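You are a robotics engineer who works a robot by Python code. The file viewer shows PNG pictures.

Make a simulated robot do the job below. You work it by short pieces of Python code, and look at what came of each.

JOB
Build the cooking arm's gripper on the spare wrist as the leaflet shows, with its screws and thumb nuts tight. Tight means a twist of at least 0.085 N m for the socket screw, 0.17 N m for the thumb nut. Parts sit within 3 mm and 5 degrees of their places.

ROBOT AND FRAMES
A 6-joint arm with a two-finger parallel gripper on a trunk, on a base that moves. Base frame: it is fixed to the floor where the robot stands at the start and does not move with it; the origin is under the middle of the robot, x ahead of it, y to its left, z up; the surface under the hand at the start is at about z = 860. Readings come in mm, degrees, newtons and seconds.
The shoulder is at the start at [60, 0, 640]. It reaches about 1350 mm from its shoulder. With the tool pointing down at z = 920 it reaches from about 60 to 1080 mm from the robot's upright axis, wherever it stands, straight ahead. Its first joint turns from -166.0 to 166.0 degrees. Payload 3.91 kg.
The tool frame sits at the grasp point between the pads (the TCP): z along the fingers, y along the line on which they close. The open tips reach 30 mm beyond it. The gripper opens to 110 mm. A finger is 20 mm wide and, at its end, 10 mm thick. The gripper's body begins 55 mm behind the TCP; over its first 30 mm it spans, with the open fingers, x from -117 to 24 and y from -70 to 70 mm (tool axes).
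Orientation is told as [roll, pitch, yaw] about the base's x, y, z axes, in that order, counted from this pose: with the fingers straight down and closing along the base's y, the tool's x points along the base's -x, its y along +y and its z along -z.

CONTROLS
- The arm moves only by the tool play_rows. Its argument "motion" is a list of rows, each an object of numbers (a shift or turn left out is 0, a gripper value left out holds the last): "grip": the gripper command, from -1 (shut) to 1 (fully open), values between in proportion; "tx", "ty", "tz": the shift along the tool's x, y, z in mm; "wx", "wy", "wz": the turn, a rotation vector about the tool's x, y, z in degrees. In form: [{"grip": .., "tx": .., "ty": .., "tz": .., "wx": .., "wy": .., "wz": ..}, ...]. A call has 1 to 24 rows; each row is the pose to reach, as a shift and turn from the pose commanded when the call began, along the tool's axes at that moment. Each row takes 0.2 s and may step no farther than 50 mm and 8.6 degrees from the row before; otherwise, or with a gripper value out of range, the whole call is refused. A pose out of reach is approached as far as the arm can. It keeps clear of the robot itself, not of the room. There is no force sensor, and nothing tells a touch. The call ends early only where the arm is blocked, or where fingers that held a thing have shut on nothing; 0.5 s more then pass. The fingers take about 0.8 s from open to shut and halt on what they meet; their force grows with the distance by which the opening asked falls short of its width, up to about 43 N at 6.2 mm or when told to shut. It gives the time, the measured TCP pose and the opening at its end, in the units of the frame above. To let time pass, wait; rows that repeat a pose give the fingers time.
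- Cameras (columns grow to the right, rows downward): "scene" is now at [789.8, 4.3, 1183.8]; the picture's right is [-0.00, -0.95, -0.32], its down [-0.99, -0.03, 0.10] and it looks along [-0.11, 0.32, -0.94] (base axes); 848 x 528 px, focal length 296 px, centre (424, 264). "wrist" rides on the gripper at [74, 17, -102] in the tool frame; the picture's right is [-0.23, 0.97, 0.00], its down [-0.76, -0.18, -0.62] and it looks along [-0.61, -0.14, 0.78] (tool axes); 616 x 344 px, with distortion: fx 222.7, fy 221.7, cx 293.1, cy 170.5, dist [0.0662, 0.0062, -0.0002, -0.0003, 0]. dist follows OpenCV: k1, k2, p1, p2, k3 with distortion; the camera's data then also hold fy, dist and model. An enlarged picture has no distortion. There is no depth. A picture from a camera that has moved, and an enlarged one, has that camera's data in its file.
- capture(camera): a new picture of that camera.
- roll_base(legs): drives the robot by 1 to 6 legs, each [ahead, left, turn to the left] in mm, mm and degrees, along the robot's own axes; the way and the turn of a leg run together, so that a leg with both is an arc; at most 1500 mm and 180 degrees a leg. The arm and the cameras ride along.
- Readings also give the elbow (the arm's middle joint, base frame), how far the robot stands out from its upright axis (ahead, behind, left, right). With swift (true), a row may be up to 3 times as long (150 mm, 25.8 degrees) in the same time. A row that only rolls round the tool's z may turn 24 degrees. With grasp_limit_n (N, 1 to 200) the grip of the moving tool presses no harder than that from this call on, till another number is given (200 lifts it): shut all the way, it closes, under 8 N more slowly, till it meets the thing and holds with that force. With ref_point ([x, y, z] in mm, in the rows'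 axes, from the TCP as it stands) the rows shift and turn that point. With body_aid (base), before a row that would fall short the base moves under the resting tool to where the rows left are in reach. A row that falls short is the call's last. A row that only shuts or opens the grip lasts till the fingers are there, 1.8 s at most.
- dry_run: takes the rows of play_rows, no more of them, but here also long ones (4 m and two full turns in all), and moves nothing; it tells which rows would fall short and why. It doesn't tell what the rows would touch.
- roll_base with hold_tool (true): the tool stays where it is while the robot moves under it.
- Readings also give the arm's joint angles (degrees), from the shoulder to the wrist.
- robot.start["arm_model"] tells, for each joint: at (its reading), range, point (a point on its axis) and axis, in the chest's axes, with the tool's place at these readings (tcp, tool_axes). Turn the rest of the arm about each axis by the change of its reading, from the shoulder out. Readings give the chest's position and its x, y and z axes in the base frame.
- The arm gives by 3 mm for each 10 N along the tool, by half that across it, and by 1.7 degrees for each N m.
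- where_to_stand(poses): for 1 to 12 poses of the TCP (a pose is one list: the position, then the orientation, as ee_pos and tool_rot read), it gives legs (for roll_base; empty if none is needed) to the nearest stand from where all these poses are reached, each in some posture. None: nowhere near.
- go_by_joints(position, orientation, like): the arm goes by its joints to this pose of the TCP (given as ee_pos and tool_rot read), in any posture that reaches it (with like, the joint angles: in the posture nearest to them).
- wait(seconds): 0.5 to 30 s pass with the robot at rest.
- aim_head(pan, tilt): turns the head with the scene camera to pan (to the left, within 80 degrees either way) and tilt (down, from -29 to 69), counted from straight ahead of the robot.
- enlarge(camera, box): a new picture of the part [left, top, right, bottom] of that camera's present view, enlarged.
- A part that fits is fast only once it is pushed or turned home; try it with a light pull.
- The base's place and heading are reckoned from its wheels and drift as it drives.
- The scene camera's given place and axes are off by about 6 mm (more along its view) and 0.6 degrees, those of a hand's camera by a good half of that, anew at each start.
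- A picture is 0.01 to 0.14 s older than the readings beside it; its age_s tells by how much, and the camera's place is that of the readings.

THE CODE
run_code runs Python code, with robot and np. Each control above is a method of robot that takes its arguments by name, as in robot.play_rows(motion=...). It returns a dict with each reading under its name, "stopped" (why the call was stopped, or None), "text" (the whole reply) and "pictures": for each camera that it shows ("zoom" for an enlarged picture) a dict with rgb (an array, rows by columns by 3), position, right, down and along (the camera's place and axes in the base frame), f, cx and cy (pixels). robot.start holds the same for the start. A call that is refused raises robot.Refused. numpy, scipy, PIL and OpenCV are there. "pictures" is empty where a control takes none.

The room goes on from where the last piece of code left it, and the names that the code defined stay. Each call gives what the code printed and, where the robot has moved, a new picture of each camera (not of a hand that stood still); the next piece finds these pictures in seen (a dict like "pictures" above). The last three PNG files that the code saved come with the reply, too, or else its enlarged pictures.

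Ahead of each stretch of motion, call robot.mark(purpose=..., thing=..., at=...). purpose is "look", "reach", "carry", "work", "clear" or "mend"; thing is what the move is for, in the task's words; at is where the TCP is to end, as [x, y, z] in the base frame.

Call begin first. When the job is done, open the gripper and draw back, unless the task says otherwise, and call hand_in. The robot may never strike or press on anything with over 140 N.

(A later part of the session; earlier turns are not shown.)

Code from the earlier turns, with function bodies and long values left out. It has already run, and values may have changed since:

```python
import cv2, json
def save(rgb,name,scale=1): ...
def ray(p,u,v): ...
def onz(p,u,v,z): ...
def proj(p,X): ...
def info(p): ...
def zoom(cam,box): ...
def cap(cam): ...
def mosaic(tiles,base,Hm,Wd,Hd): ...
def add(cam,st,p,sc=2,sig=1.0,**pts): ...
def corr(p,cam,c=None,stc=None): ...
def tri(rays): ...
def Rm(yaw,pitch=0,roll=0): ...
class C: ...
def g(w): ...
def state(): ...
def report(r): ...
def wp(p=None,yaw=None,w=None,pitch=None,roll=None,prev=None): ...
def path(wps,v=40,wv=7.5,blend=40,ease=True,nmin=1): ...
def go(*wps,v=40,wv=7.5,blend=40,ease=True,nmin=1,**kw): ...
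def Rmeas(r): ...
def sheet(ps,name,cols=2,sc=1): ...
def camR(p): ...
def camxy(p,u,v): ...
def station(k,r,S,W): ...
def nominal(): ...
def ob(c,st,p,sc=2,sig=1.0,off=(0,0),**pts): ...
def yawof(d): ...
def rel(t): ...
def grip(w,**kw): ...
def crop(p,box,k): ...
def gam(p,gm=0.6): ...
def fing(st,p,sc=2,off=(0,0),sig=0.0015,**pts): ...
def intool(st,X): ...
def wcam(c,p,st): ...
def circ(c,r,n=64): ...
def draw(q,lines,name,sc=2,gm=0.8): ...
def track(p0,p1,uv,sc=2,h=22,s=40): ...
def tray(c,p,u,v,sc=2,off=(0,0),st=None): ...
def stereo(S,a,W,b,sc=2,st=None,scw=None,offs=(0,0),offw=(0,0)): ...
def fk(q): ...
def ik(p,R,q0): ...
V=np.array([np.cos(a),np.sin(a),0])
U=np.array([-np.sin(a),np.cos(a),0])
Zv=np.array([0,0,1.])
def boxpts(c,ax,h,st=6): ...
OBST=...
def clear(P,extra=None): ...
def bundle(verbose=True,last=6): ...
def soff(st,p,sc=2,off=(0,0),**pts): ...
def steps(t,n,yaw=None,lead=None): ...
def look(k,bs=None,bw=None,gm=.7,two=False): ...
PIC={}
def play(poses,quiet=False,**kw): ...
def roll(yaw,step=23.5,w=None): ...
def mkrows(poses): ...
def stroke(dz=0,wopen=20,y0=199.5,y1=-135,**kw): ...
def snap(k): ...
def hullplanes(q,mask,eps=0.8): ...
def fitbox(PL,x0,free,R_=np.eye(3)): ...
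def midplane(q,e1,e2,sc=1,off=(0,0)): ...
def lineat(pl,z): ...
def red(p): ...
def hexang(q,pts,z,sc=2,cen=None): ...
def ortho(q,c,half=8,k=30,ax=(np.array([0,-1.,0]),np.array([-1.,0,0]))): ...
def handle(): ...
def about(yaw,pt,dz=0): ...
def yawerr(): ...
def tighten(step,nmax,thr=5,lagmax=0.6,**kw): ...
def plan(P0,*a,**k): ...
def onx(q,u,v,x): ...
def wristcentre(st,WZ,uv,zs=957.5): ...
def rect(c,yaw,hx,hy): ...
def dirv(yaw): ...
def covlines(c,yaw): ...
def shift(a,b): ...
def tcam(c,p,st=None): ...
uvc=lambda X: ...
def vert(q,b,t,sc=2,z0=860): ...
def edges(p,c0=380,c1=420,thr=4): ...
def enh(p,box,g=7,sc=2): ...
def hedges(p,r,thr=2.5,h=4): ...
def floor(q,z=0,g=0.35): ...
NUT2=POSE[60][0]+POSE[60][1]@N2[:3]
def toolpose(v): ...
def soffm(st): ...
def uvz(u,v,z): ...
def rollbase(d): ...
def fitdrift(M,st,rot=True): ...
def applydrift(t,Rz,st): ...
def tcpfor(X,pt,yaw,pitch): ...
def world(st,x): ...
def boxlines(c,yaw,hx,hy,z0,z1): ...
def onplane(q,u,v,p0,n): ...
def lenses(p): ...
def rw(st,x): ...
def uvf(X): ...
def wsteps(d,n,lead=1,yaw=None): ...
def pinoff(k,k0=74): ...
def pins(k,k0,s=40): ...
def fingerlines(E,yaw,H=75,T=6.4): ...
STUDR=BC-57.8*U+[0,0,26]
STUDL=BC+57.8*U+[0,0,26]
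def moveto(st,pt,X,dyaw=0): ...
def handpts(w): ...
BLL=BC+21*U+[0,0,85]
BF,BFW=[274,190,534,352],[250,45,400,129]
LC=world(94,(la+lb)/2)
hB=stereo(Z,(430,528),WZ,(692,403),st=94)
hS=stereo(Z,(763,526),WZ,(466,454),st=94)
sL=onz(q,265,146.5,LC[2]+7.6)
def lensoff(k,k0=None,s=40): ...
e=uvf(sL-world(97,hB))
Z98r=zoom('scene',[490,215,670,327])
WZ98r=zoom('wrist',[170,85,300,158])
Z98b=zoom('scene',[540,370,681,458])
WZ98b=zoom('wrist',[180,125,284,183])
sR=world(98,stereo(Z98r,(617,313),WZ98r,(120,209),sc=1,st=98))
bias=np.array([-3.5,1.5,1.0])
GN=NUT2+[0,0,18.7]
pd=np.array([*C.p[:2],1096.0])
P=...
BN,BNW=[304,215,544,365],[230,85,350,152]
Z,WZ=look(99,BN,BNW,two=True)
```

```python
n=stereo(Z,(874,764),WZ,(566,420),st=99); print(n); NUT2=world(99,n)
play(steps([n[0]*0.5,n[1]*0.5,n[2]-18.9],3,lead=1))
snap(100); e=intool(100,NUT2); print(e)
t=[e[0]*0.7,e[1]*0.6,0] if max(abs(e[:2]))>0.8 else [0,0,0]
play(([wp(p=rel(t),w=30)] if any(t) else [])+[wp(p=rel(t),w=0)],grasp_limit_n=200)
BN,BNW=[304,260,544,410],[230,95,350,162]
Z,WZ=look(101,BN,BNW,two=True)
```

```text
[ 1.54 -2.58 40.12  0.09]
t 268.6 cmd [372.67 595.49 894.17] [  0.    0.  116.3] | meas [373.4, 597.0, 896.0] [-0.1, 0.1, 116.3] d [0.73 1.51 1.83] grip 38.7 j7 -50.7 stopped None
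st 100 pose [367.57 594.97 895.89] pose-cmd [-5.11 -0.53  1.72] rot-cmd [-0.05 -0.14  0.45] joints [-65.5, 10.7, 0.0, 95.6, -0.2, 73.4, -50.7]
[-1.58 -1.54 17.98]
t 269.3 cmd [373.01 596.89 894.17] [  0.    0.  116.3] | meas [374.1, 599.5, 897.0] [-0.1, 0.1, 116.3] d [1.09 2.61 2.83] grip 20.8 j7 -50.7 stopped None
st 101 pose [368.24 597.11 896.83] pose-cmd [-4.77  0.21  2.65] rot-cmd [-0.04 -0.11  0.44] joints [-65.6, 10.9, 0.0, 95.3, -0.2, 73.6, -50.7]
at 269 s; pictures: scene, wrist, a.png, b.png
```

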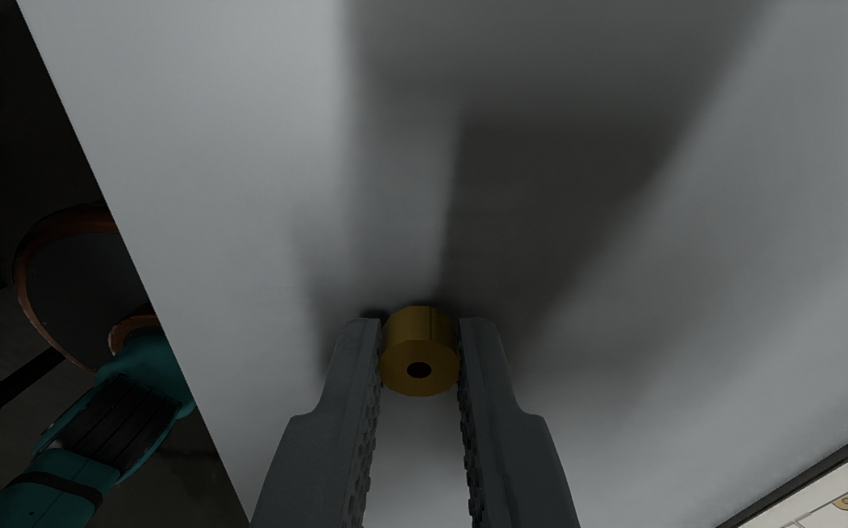

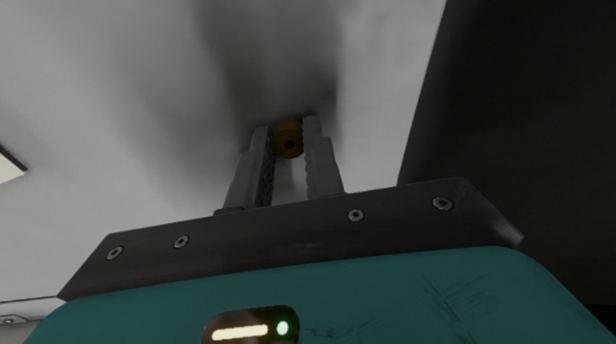

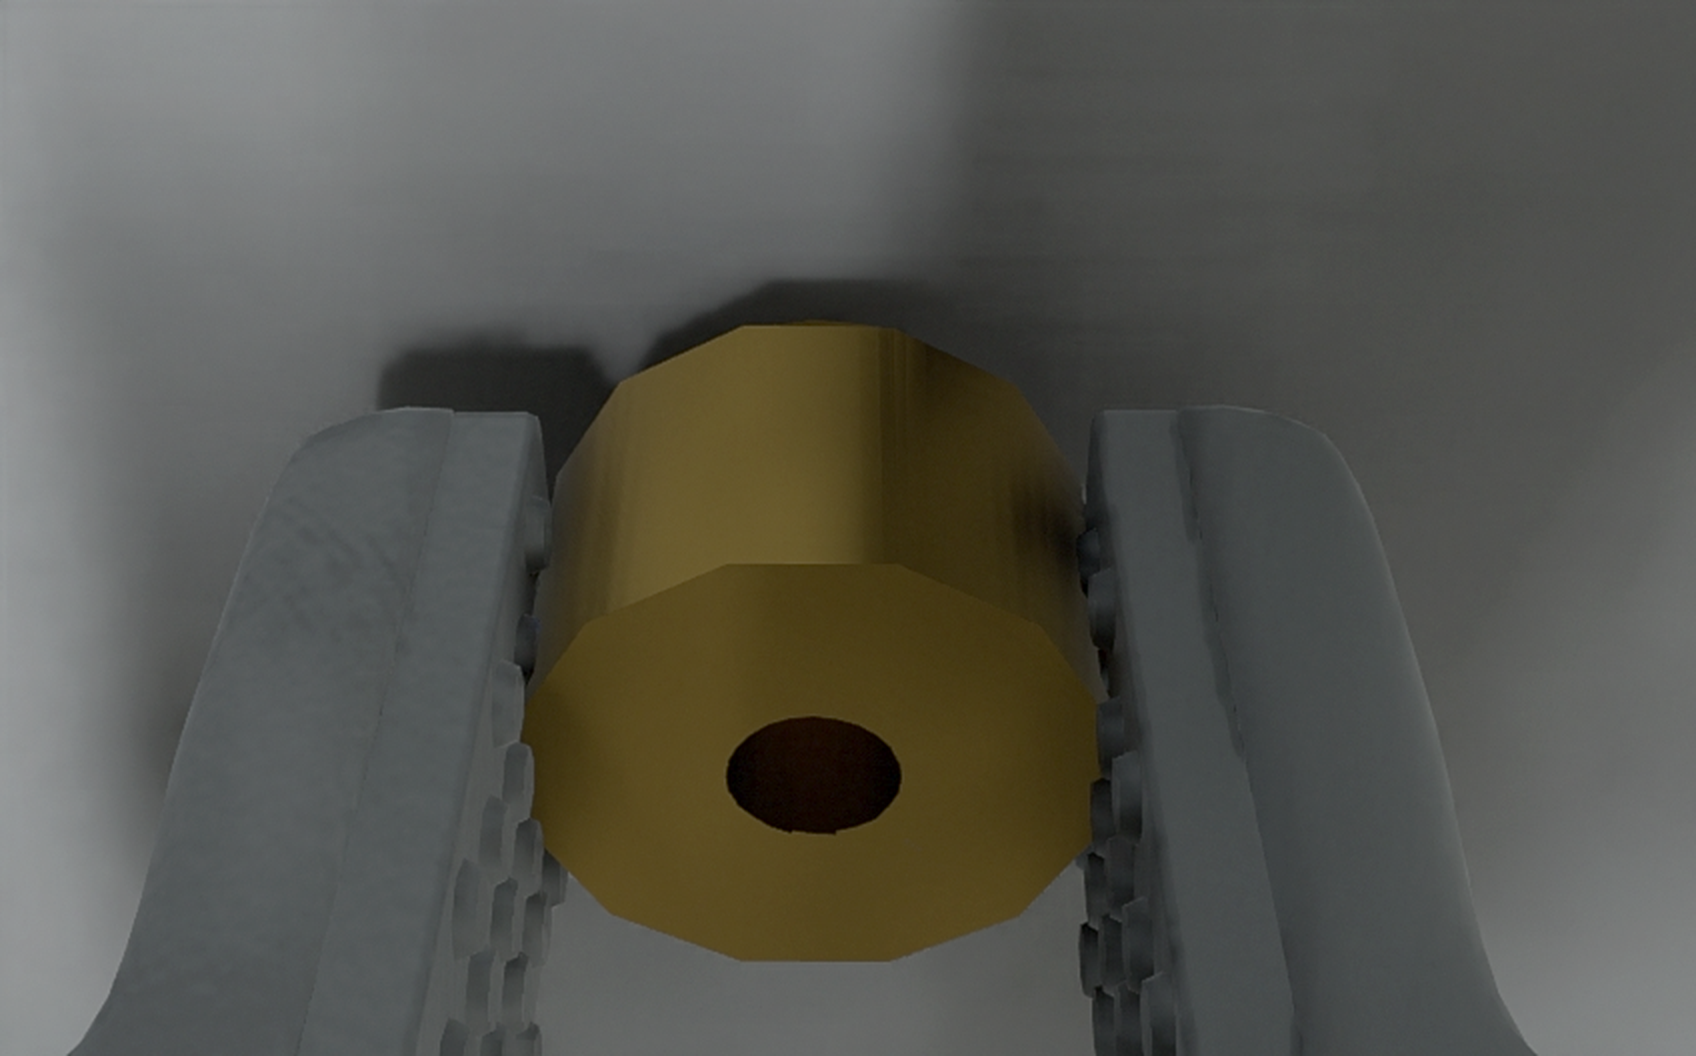

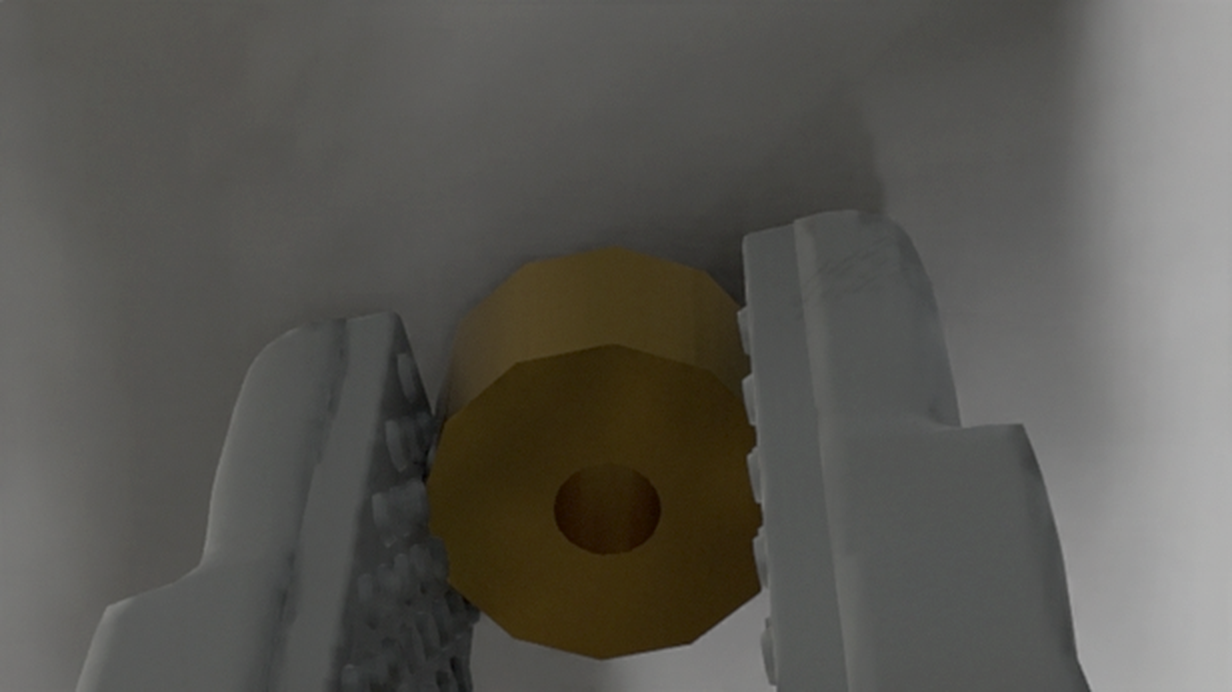

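```python
cN=stereo(Z,(814,777),WZ,(607,510),st=101)[:3]; print(cN)
SL=np.array([558.6,377.3,1034.2]); bias=np.array([-4.8,1.0,1.5])
hov=tcpfor(SL+[0,0,31],cN,206,0)-bias+2.5*U
P=path([dict(p=C.p+[0,0,60]-5*U,yaw=128),dict(p=hov+70*U-15*V+[0,0,12],yaw=196),dict(p=hov+8*U+[0,0,6],yaw=206),dict(p=hov)],blend=50,v=46,wv=8.2)
npts=cN+[0,0,9]+boxpts([0,0,0],np.eye(3),[11,11,9],4)
clear(P,npts); print(np.array([np.append(uvc(q[:3]),q[3:5]) for q in P]).round(0)); print(robot.dry_run(motion=mkrows(P))['text'])
```

```text
[-1.33 -0.1  18.77]
rows 14 clearance {'asm': (11, 13), 'bladeR': (44, 13), 'bladeL': (17, 13)}
[[ 437.  551.  910.  119.    0.]
 [ 432.  552.  938.  125.    0.]
 [ 417.  558.  962.  133.    0.]
 [ 398.  568.  980.  140.    0.]
 [ 376.  578.  996.  148.    0.]
 [ 354.  588. 1011.  156.    0.]
 [ 333.  598. 1027.  163.    0.]
 [ 311.  609. 1042.  171.    0.]
 [ 290.  619. 1058.  178.    0.]
 [ 268.  629. 1073.  186.    0.]
 [ 243.  640. 1086.  193.    0.]
 [ 209.  650. 1092.  201.    0.]
 [ 182.  657. 1088.  205.    0.]
 [ 169.  658. 1082.  206.    0.]]
every row is in reach
at 269 s; pictures: scene, wrist
```

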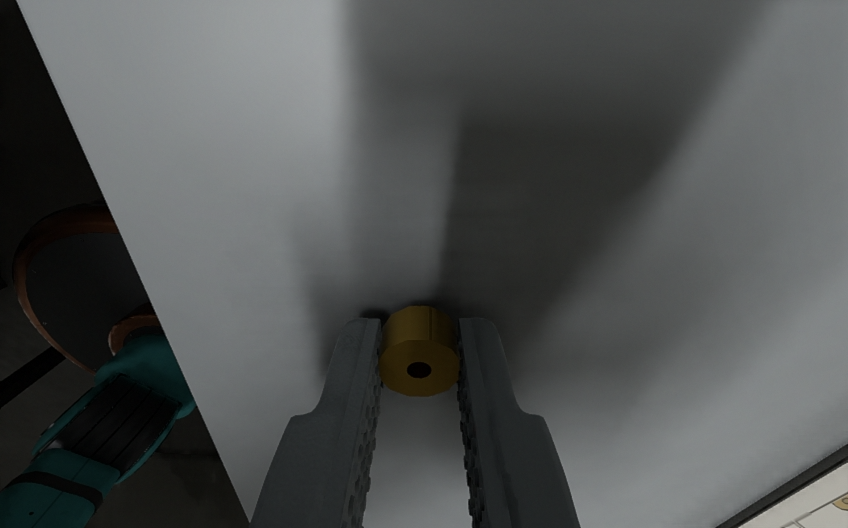

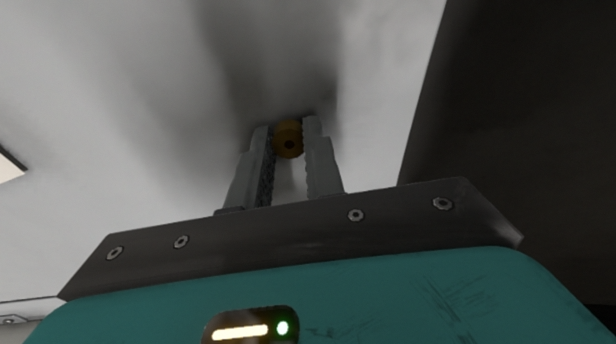

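```python
robot.mark(purpose='carry',thing='thumb nut',at=[559,377,1068])
play(P)
BN2,BNW2=[304,215,544,400],[230,80,370,158]
Z,WZ=look(102,[274,215,574,402],BNW2,two=True); print(uvf(SL-world(102,cN)))
```

```text
t 272.7 cmd [ 563.8   379.15 1082.47] [  0.   0. 206.] | meas [562.2, 380.2, 1084.9] [0.1, -0.1, -154.0] d [-1.6   1.05  2.43] grip 20.7 j7 -164.6 stopped None
st 102 pose [ 557.82  379.39 1085.32] pose-cmd [-5.99  0.25  2.85] rot-cmd [-0.17  0.02  0.3 ] joints [-41.2, 3.8, 0.0, 84.2, -0.2, 91.9, -164.6]
[ -2.13   1.39 -32.35]
at 273 s; pictures: scene, wrist, a.png, b.png
```

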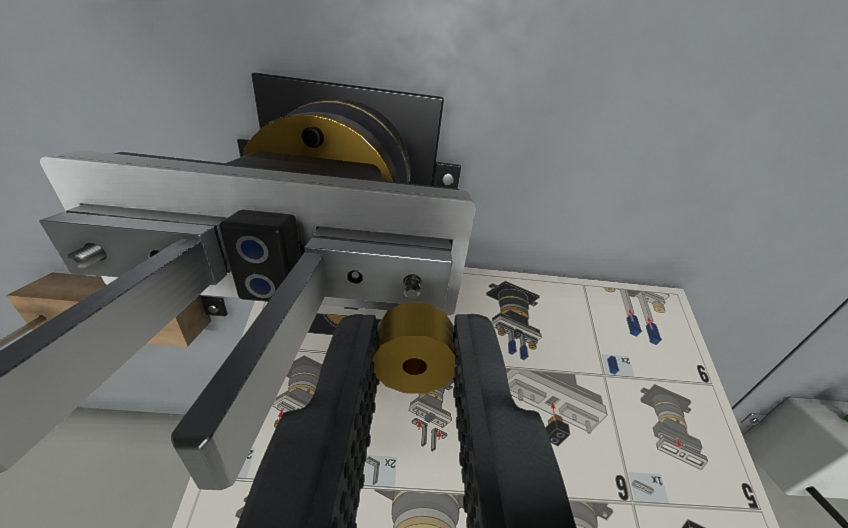

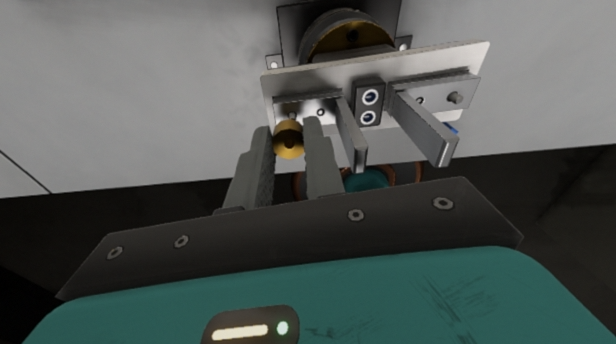

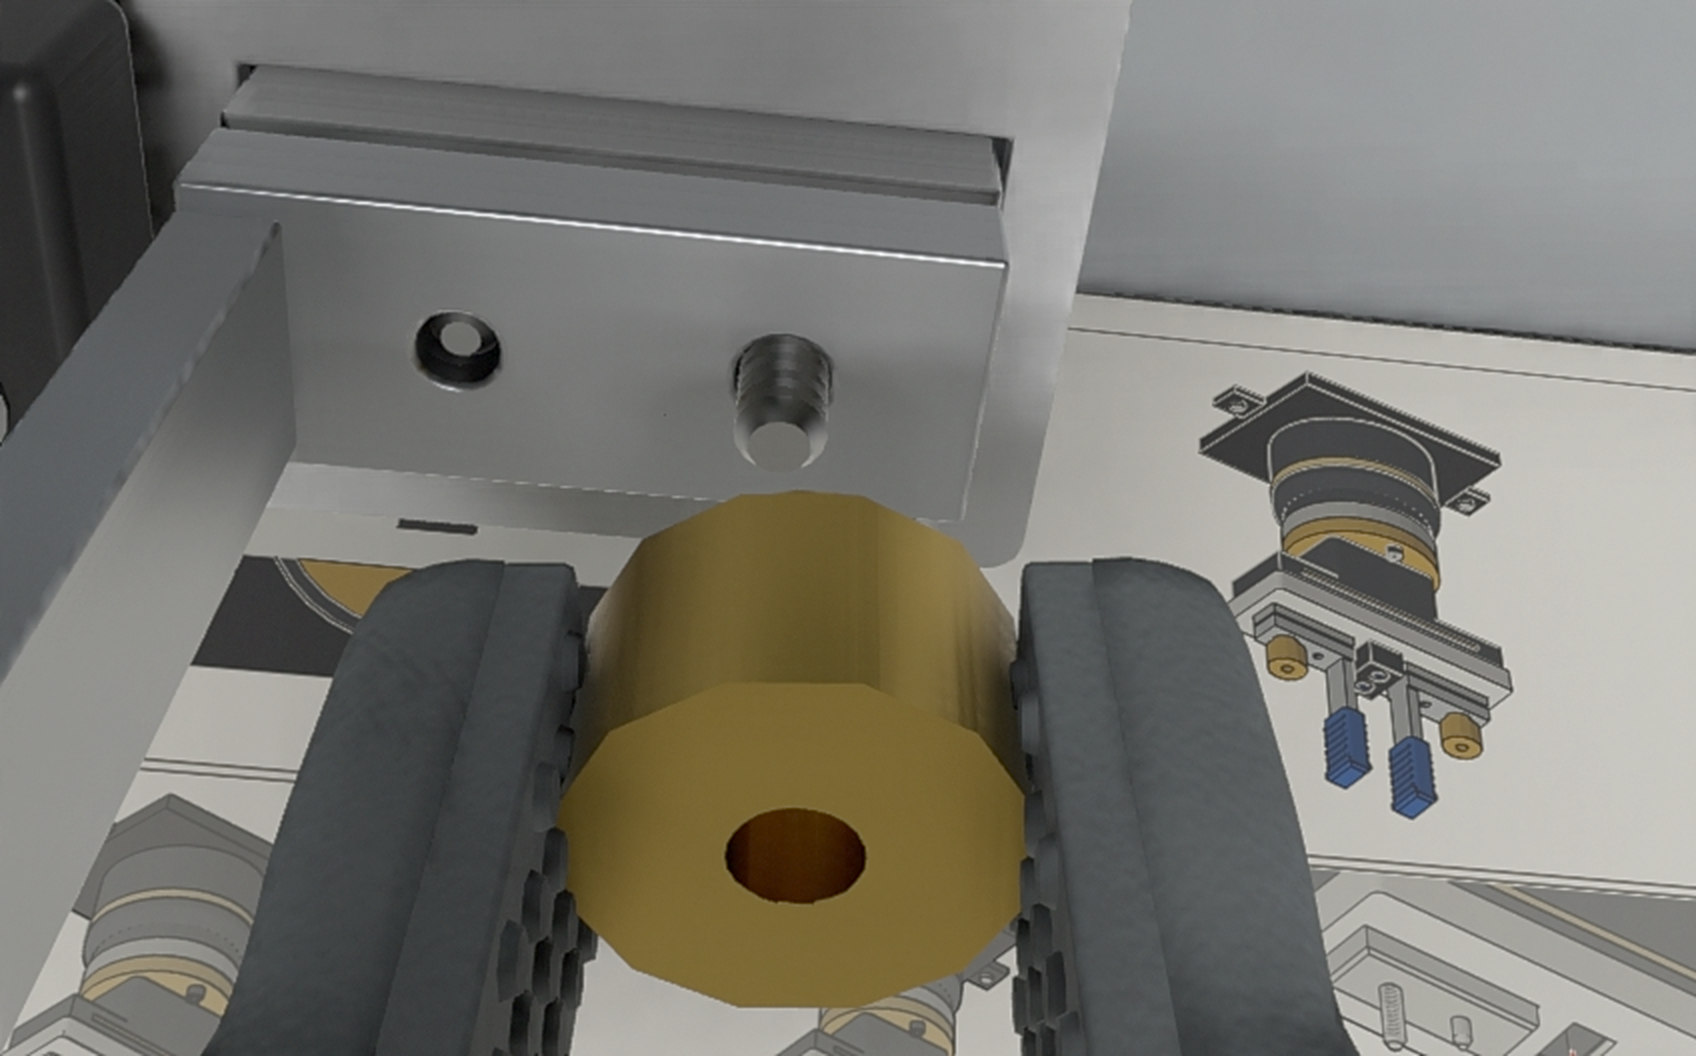

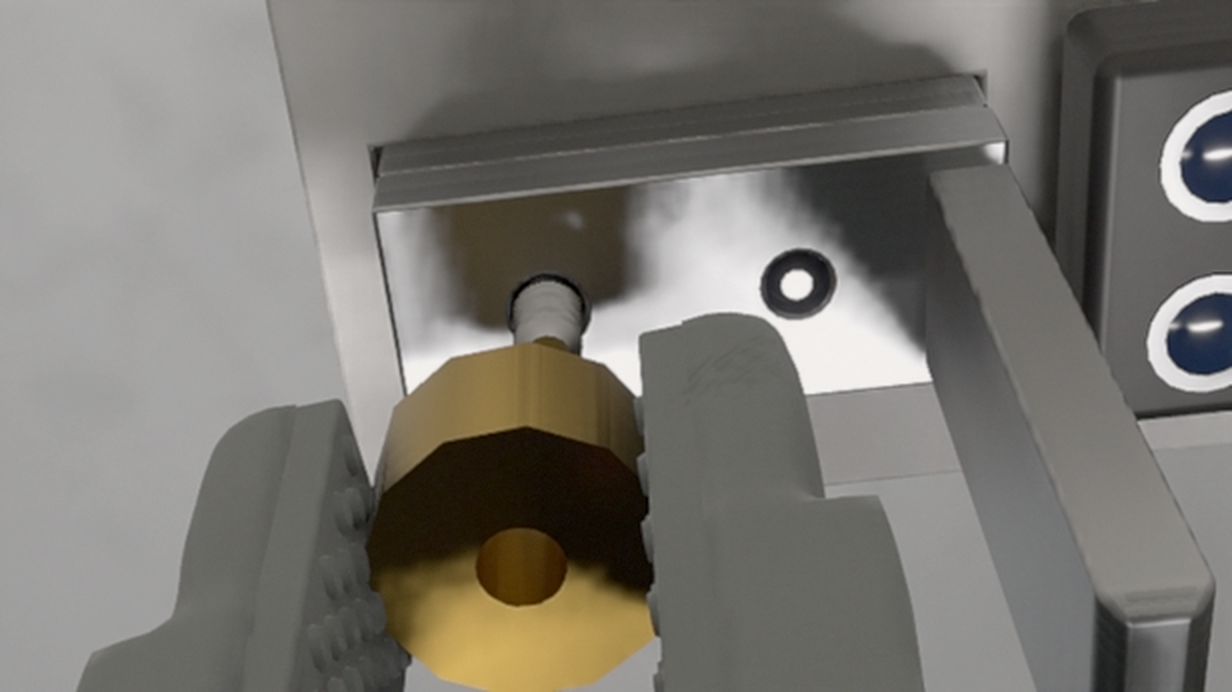

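```python
s=stereo(Z,(779,447),WZ,(549,356),st=102); p=stereo(Z,(461,338),WZ,(796,285),st=102); h=stereo(Z,(782,378),WZ,(549,311),st=102); n=stereo(Z,(795,858),WZ,(521,568),st=102); cN=n[:3]
print(s,p,h,n); e=uvf(rw(102,s-n)); print(e,uvf(rw(102,s-p)),uvf(rw(102,s-h)),world(102,s)); SL=world(102,s); dSP=rw(102,s-p)
play(wsteps([e[0]*0.6,e[1]*0.6,e[2]+17.4+2],3)); BN2=[274,215,574,402]
Z,WZ=look(103,BN2,BNW2,two=True); print(uvf(SL-world(103,cN)))
```

```text
[-0.77  1.98 51.41  0.22] [-3.31 23.7  60.39  0.14] [-0.45  2.06 59.66  0.16] [-1.22 -0.06 18.77  0.09]
[ -2.06   0.65 -32.64] [21.9  -0.04  8.92] [ 0.07 -0.32  8.25] [ 557.99  377.12 1033.91]
t 273.7 cmd [ 564.58  378.11 1069.23] [  0.   0. 206.] | meas [564.9, 381.5, 1070.7] [0.1, -0.1, -154.1] d [0.32 3.39 1.47] grip 20.7 j7 -164.6 stopped None
st 103 pose [ 559.69  379.97 1071.44] pose-cmd [-4.89  1.87  2.21] rot-cmd [-0.22  0.02  0.22] joints [-41.1, 3.8, 0.0, 85.7, -0.2, 90.5, -164.6]
[ -1.98  -1.31 -18.76]
at 274 s; pictures: scene, wrist, a.png, b.png
```

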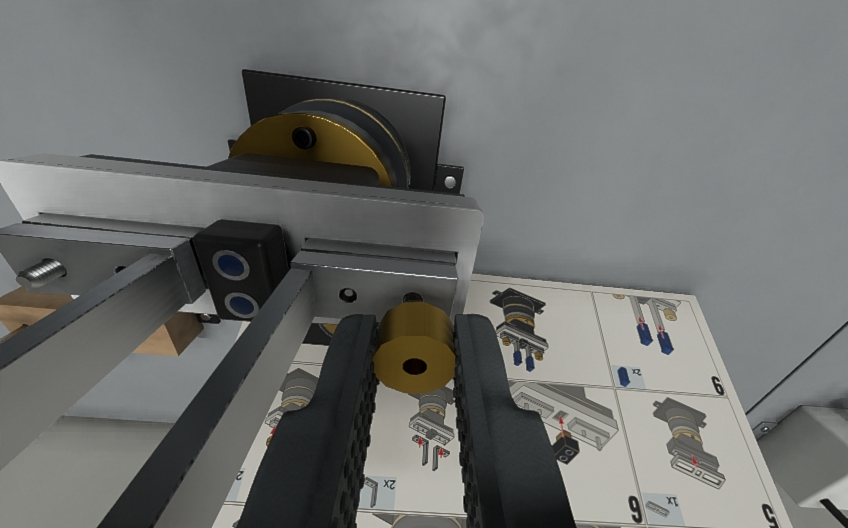

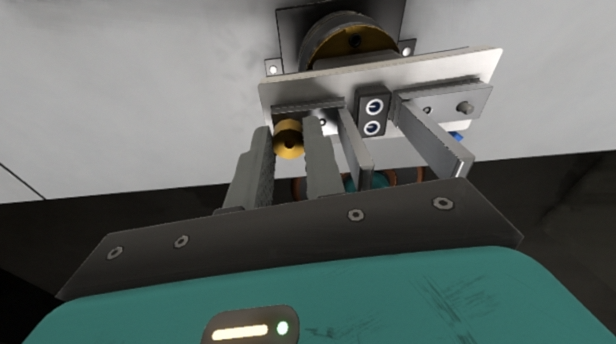

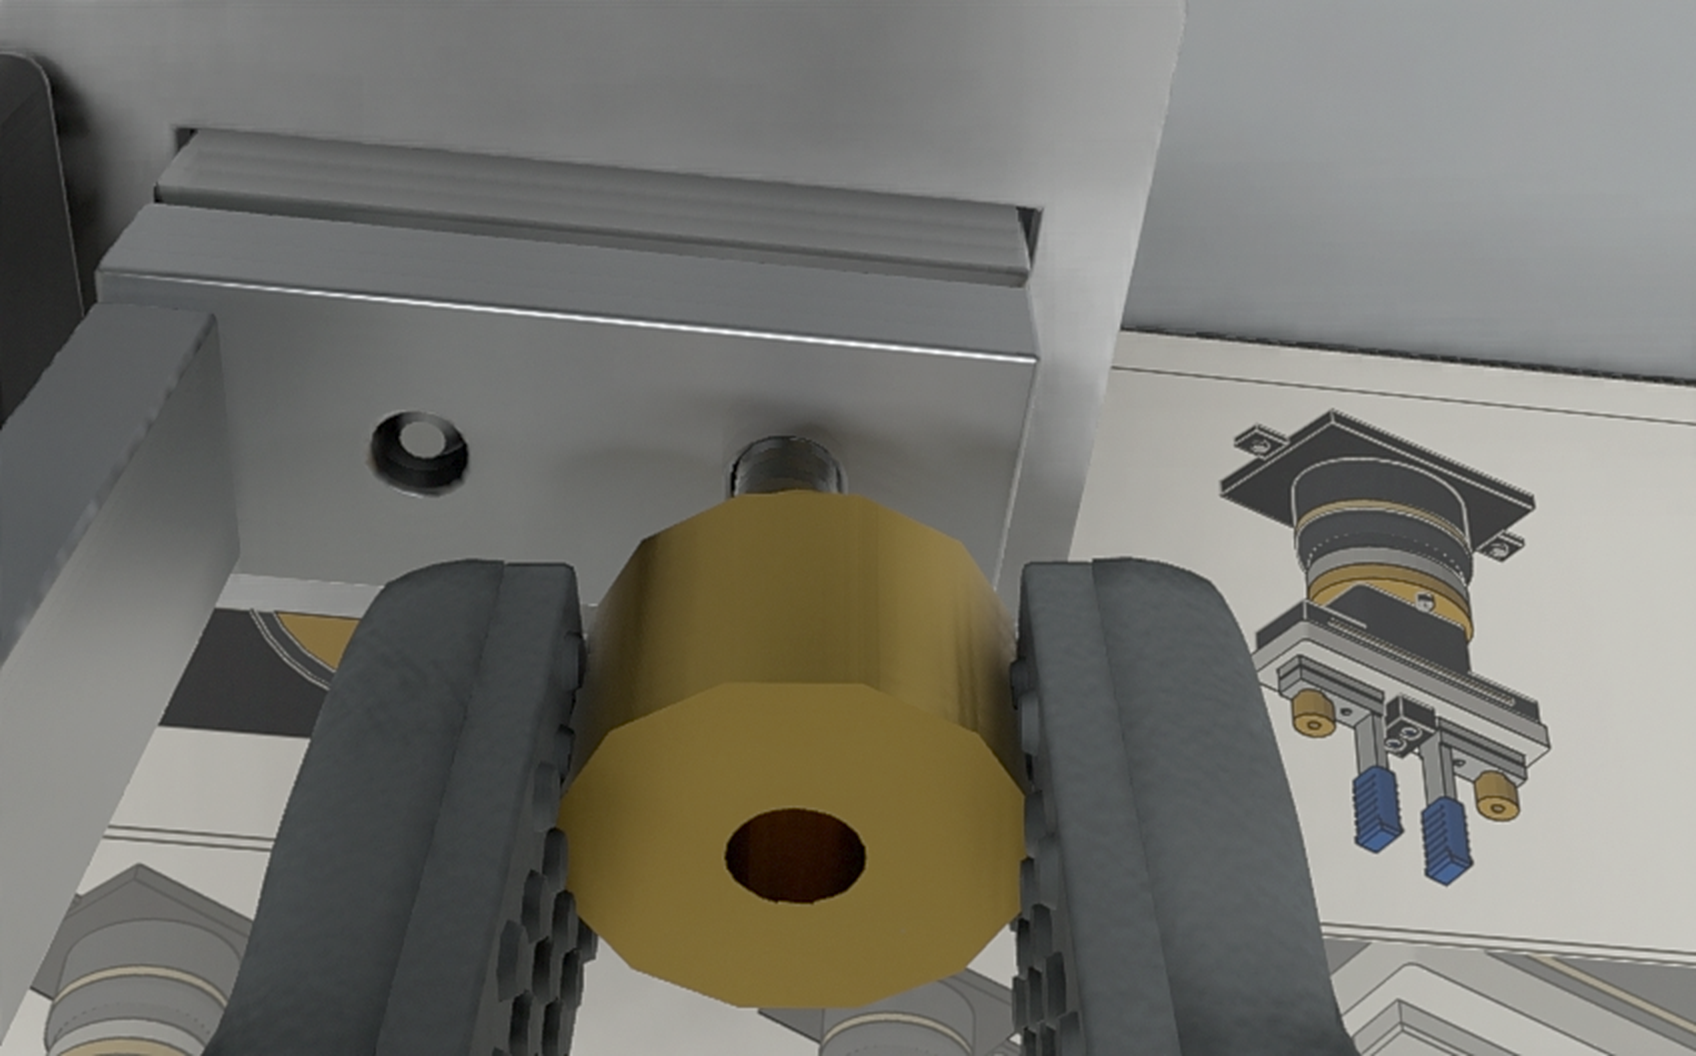

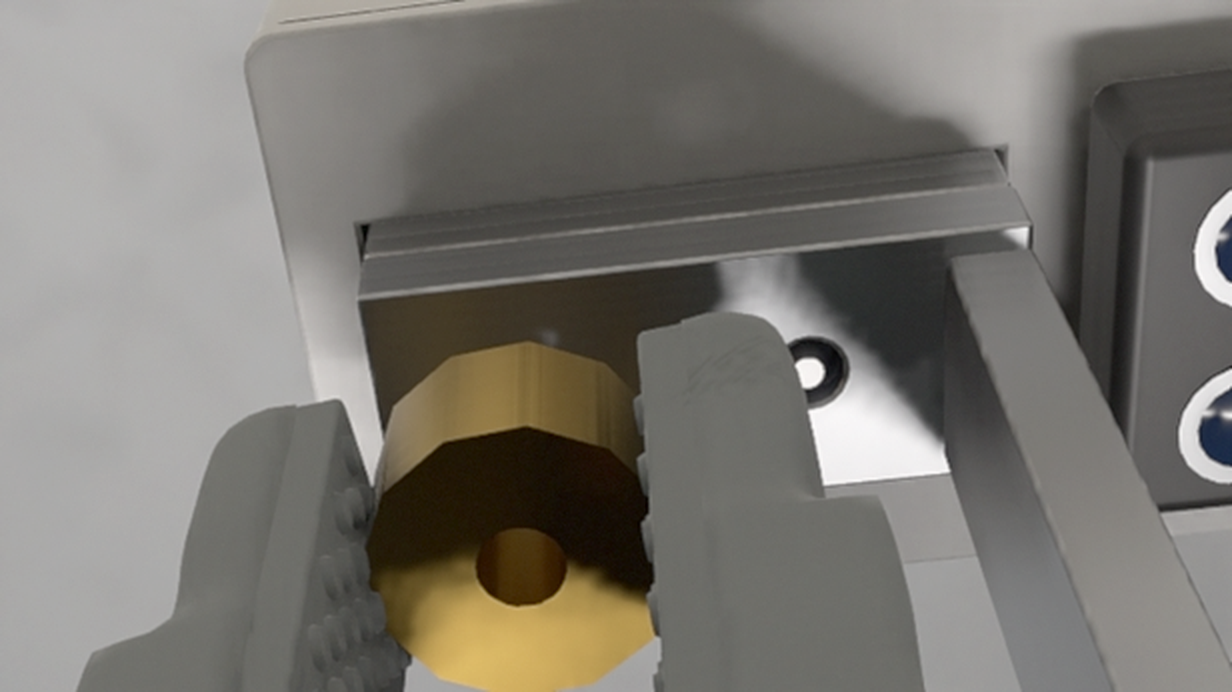

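```python
p=stereo(Z,(422,438),WZ,(808,372),st=103); e=uvf(rw(103,p[:3]-cN)+dSP); print(e,p[3])
def lenspos(k,show=False):
    out=[]
    for c,name,wh in (('s','scene',(190,118)),('w','wrist',(104,58))):
        full=PIC[k][0 if c=='s' else 1]; q=wcam(c,full,k); uv=proj(q,LC[None])[0]; H_,W_=full['rgb'].shape[:2]
        x0=np.clip(uv[0]-wh[0]/2,0,W_-wh[0]); y0=np.clip(uv[1]-wh[1]/2,0,H_-wh[1]); z=zoom(name,[x0,y0,x0+wh[0],y0+wh[1]]); q=wcam(c,z,k)
        o=ortho(q,LC,half=18,k=12,ax=(-U,-V)); g_=cv2.cvtColor(o['rgb'],cv2.COLOR_RGB2GRAY).astype(np.float32)
        yy,xx=(np.mgrid[:348,:156]+.5)/12; xx-=6.5; yy-=14.5; T=np.zeros(xx.shape,np.float32)
        for s_ in (-8,8):
            r_=np.hypot(xx,yy-s_); T+=np.clip((5.65-r_)*8+.5,0,1)*np.clip((r_-4.05)*8+.5,0,1)
        Mx=cv2.matchTemplate(g_,T,cv2.TM_CCOEFF_NORMED); j,i=np.unravel_index(Mx.argmax(),Mx.shape)
        Xp=LC-U*((i+78)/12-18)-V*((j+174)/12-18); d=Xp-q['position']; out.append(((q['position'],d/np.linalg.norm(d)),Mx.max(),o))
    X_,er=tri([out[0][0],out[1][0]]); 
    if show: sheet([gam(o[2],.7) for o in out],'c.png')
    print('lens match',round(float(out[0][1]),2),round(float(out[1][1]),2),'err',round(2*er[0],2)); return X_
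Lk=lenspos(103,True); dSL=world(103,p)+dSP-Lk; print(uvf(dSL),Lk)
```

```text
[ -1.68  -1.03 -19.1 ] 0.1614029227192489
c.png cell 500 500
lens match 0.84 0.89 err 0.23
[57.82 -0.21  6.75] [ 577.65  323.06 1026.83]
at 274 s; pictures: c.png
```

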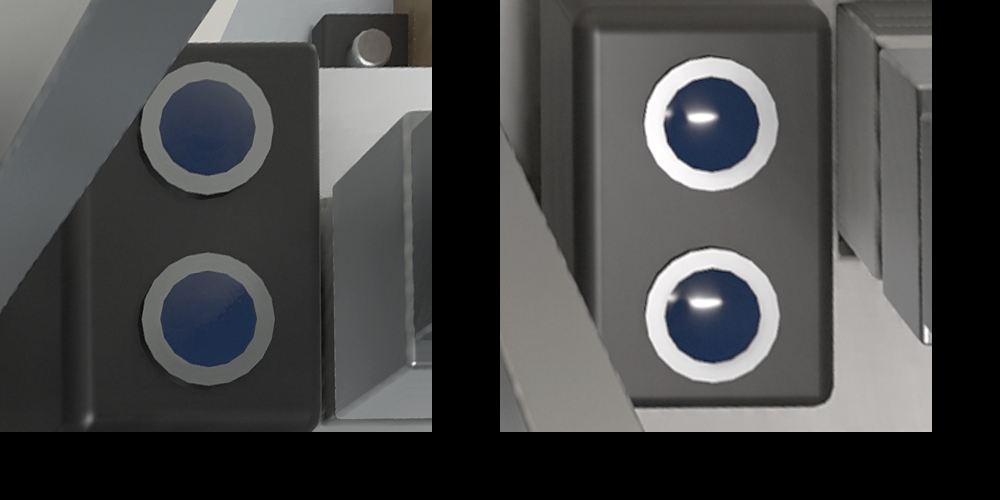

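```python
def nuterr(k,d):
    look(k,BN2,BNW2); e=uvf(lenspos(k)+d-world(k,cN)); print('  e',e); return e
play(wsteps([e[0]*0.7,e[1]*0.6,-0.5],1)); e=nuterr(104,dSL)
if np.hypot(*e[:2])<0.6:
    play(wsteps([e[0]*0.4,e[1]*0.4,-5],3)); e=nuterr(105,dSL)
```

```text
t 274.1 cmd [ 564.39  376.79 1068.73] [  0.   0. 206.] | meas [564.1, 380.1, 1069.6] [0.1, -0.1, -154.1] d [-0.29  3.31  0.87] grip 20.7 j7 -164.7 stopped None
st 104 pose [ 559.3   379.23 1070.63] pose-cmd [-5.1   2.44  1.91] rot-cmd [-0.18  0.02  0.22] joints [-41.0, 3.8, 0.0, 85.8, -0.2, 90.4, -164.7]
a.png cell 900 600
lens match 0.83 0.88 err 0.17
  e [ -1.13  -0.6  -18.47]
at 274 s; pictures: scene, wrist, a.png
```

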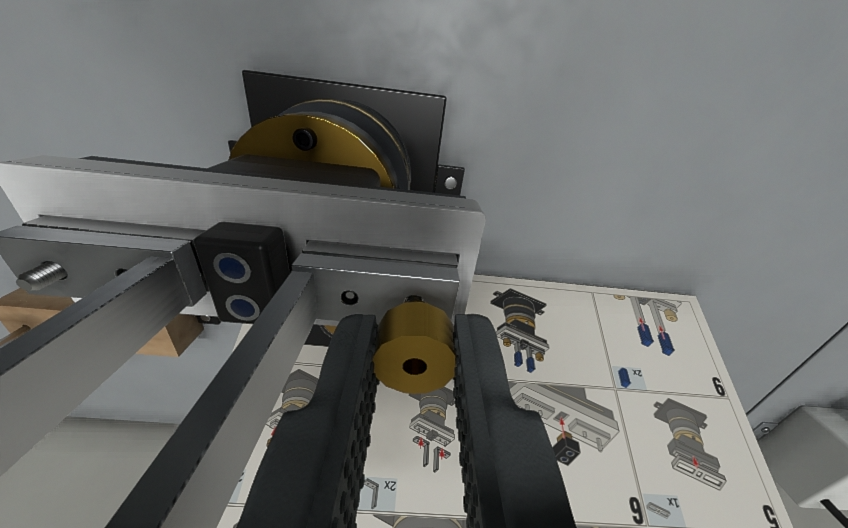

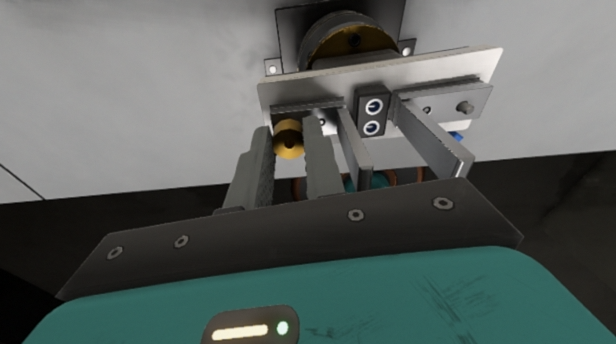

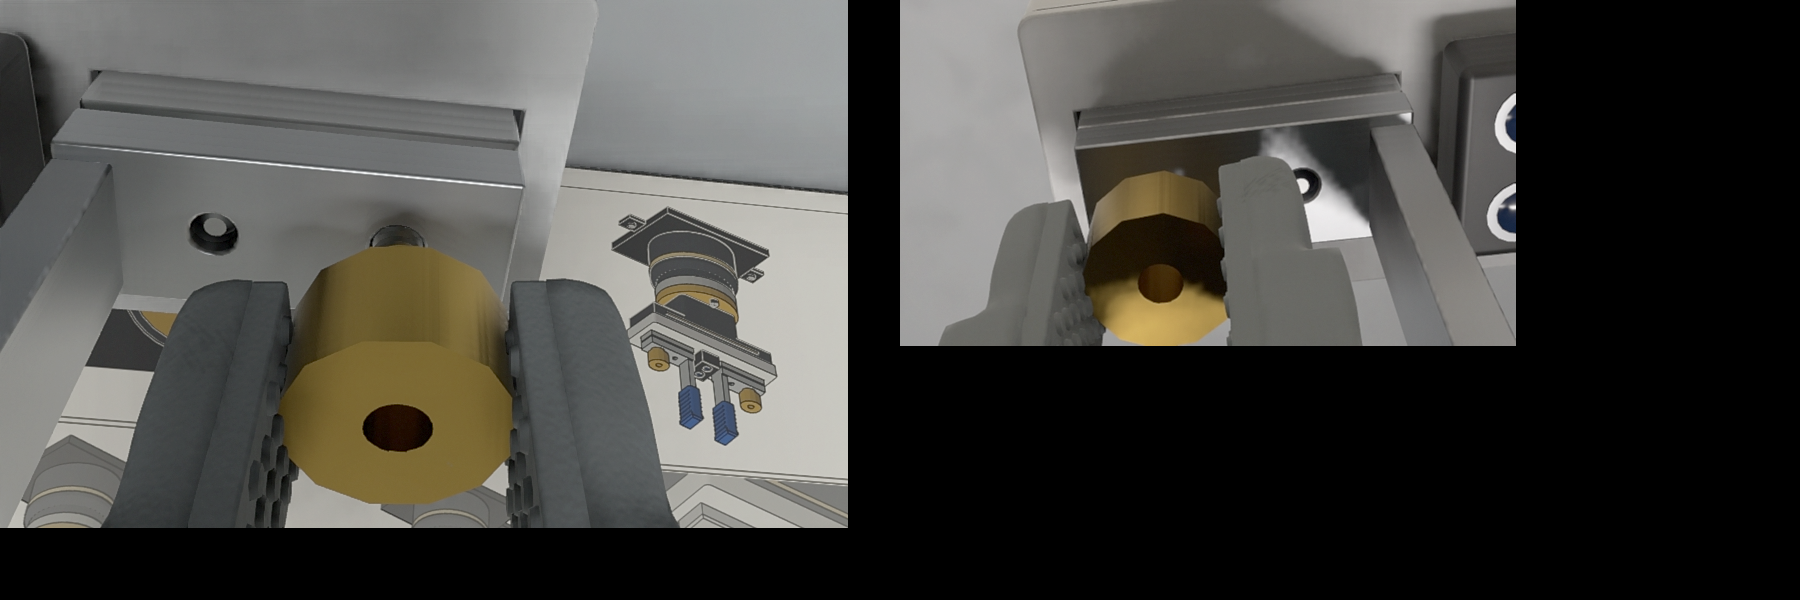

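```python
play(wsteps([e[0]*0.7,e[1]*0.5,-0.3],1)); e=nuterr(105,dSL)
if np.hypot(*e[:2])<0.8:
    play(wsteps([e[0]*0.3,e[1]*0.3,-5],3)); e=nuterr(106,dSL)
```

```text
t 274.6 cmd [ 564.37  375.94 1068.43] [  0.   0. 206.] | meas [565.3, 380.0, 1068.9] [0.0, -0.1, -154.1] d [0.93 4.06 0.47] grip 20.7 j7 -164.8 stopped None
st 105 pose [ 559.83  378.54 1070.  ] pose-cmd [-4.54  2.6   1.57] rot-cmd [-0.16  0.07  0.21] joints [-40.9, 3.8, 0.0, 85.9, -0.1, 90.3, -164.8]
a.png cell 900 600
lens match 0.82 0.89 err 0.23
  e [  0.28  -0.98 -17.9 ]
at 275 s; pictures: scene, wrist, a.png
```

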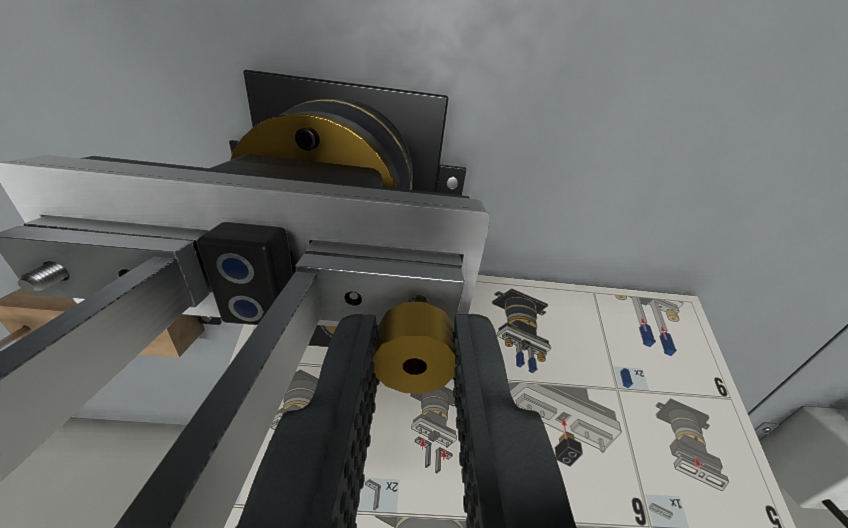

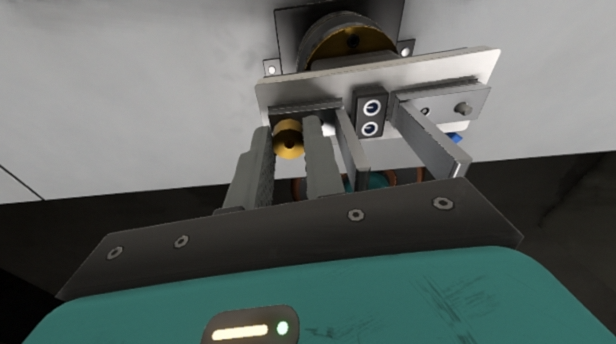

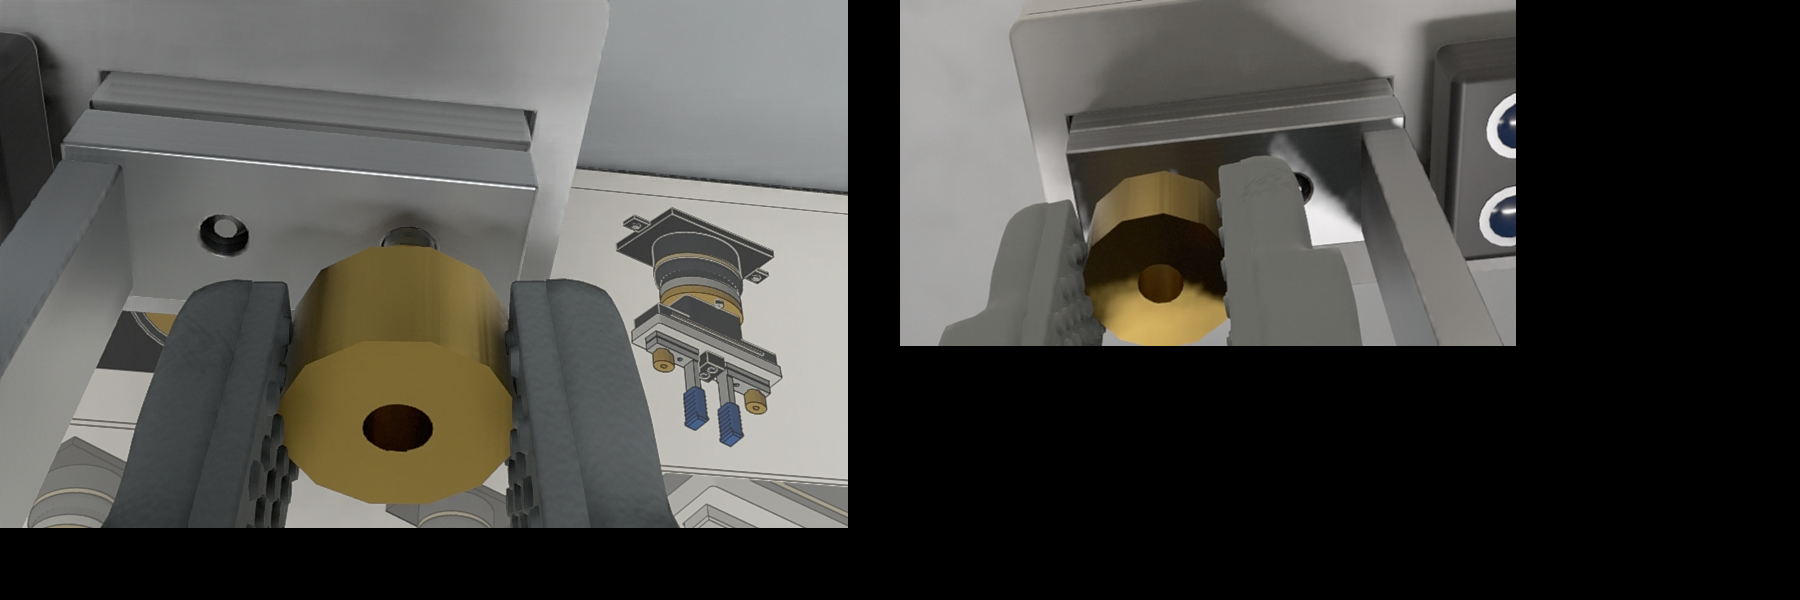

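```python
p1=C.p+0.15*U-0.7*V
play([wp(p=p1),wp(p=p1+[0,0,-1.5]),wp(p=p1+[0,0,-3]),wp(p=p1+[0,0,-4.5])]); e=nuterr(106,dSL)
```

```text
t 275.5 cmd [ 563.66  375.85 1063.93] [  0.   0. 206.] | meas [563.1, 379.3, 1068.5] [-0.1, -0.2, -154.1] d [-0.56  3.45  4.57] grip 20.4 j7 -164.8 stopped None
st 106 pose [ 558.59  377.76 1068.05] pose-cmd [-5.07  1.91  4.12] rot-cmd [-0.08  0.13  0.24] joints [-40.9, 3.6, 0.0, 86.3, 0.0, 90.0, -164.8]
a.png cell 900 600
lens match 0.86 0.89 err 0.28
  e [ -0.12   0.55 -15.33]
at 276 s; pictures: scene, wrist, a.png
```

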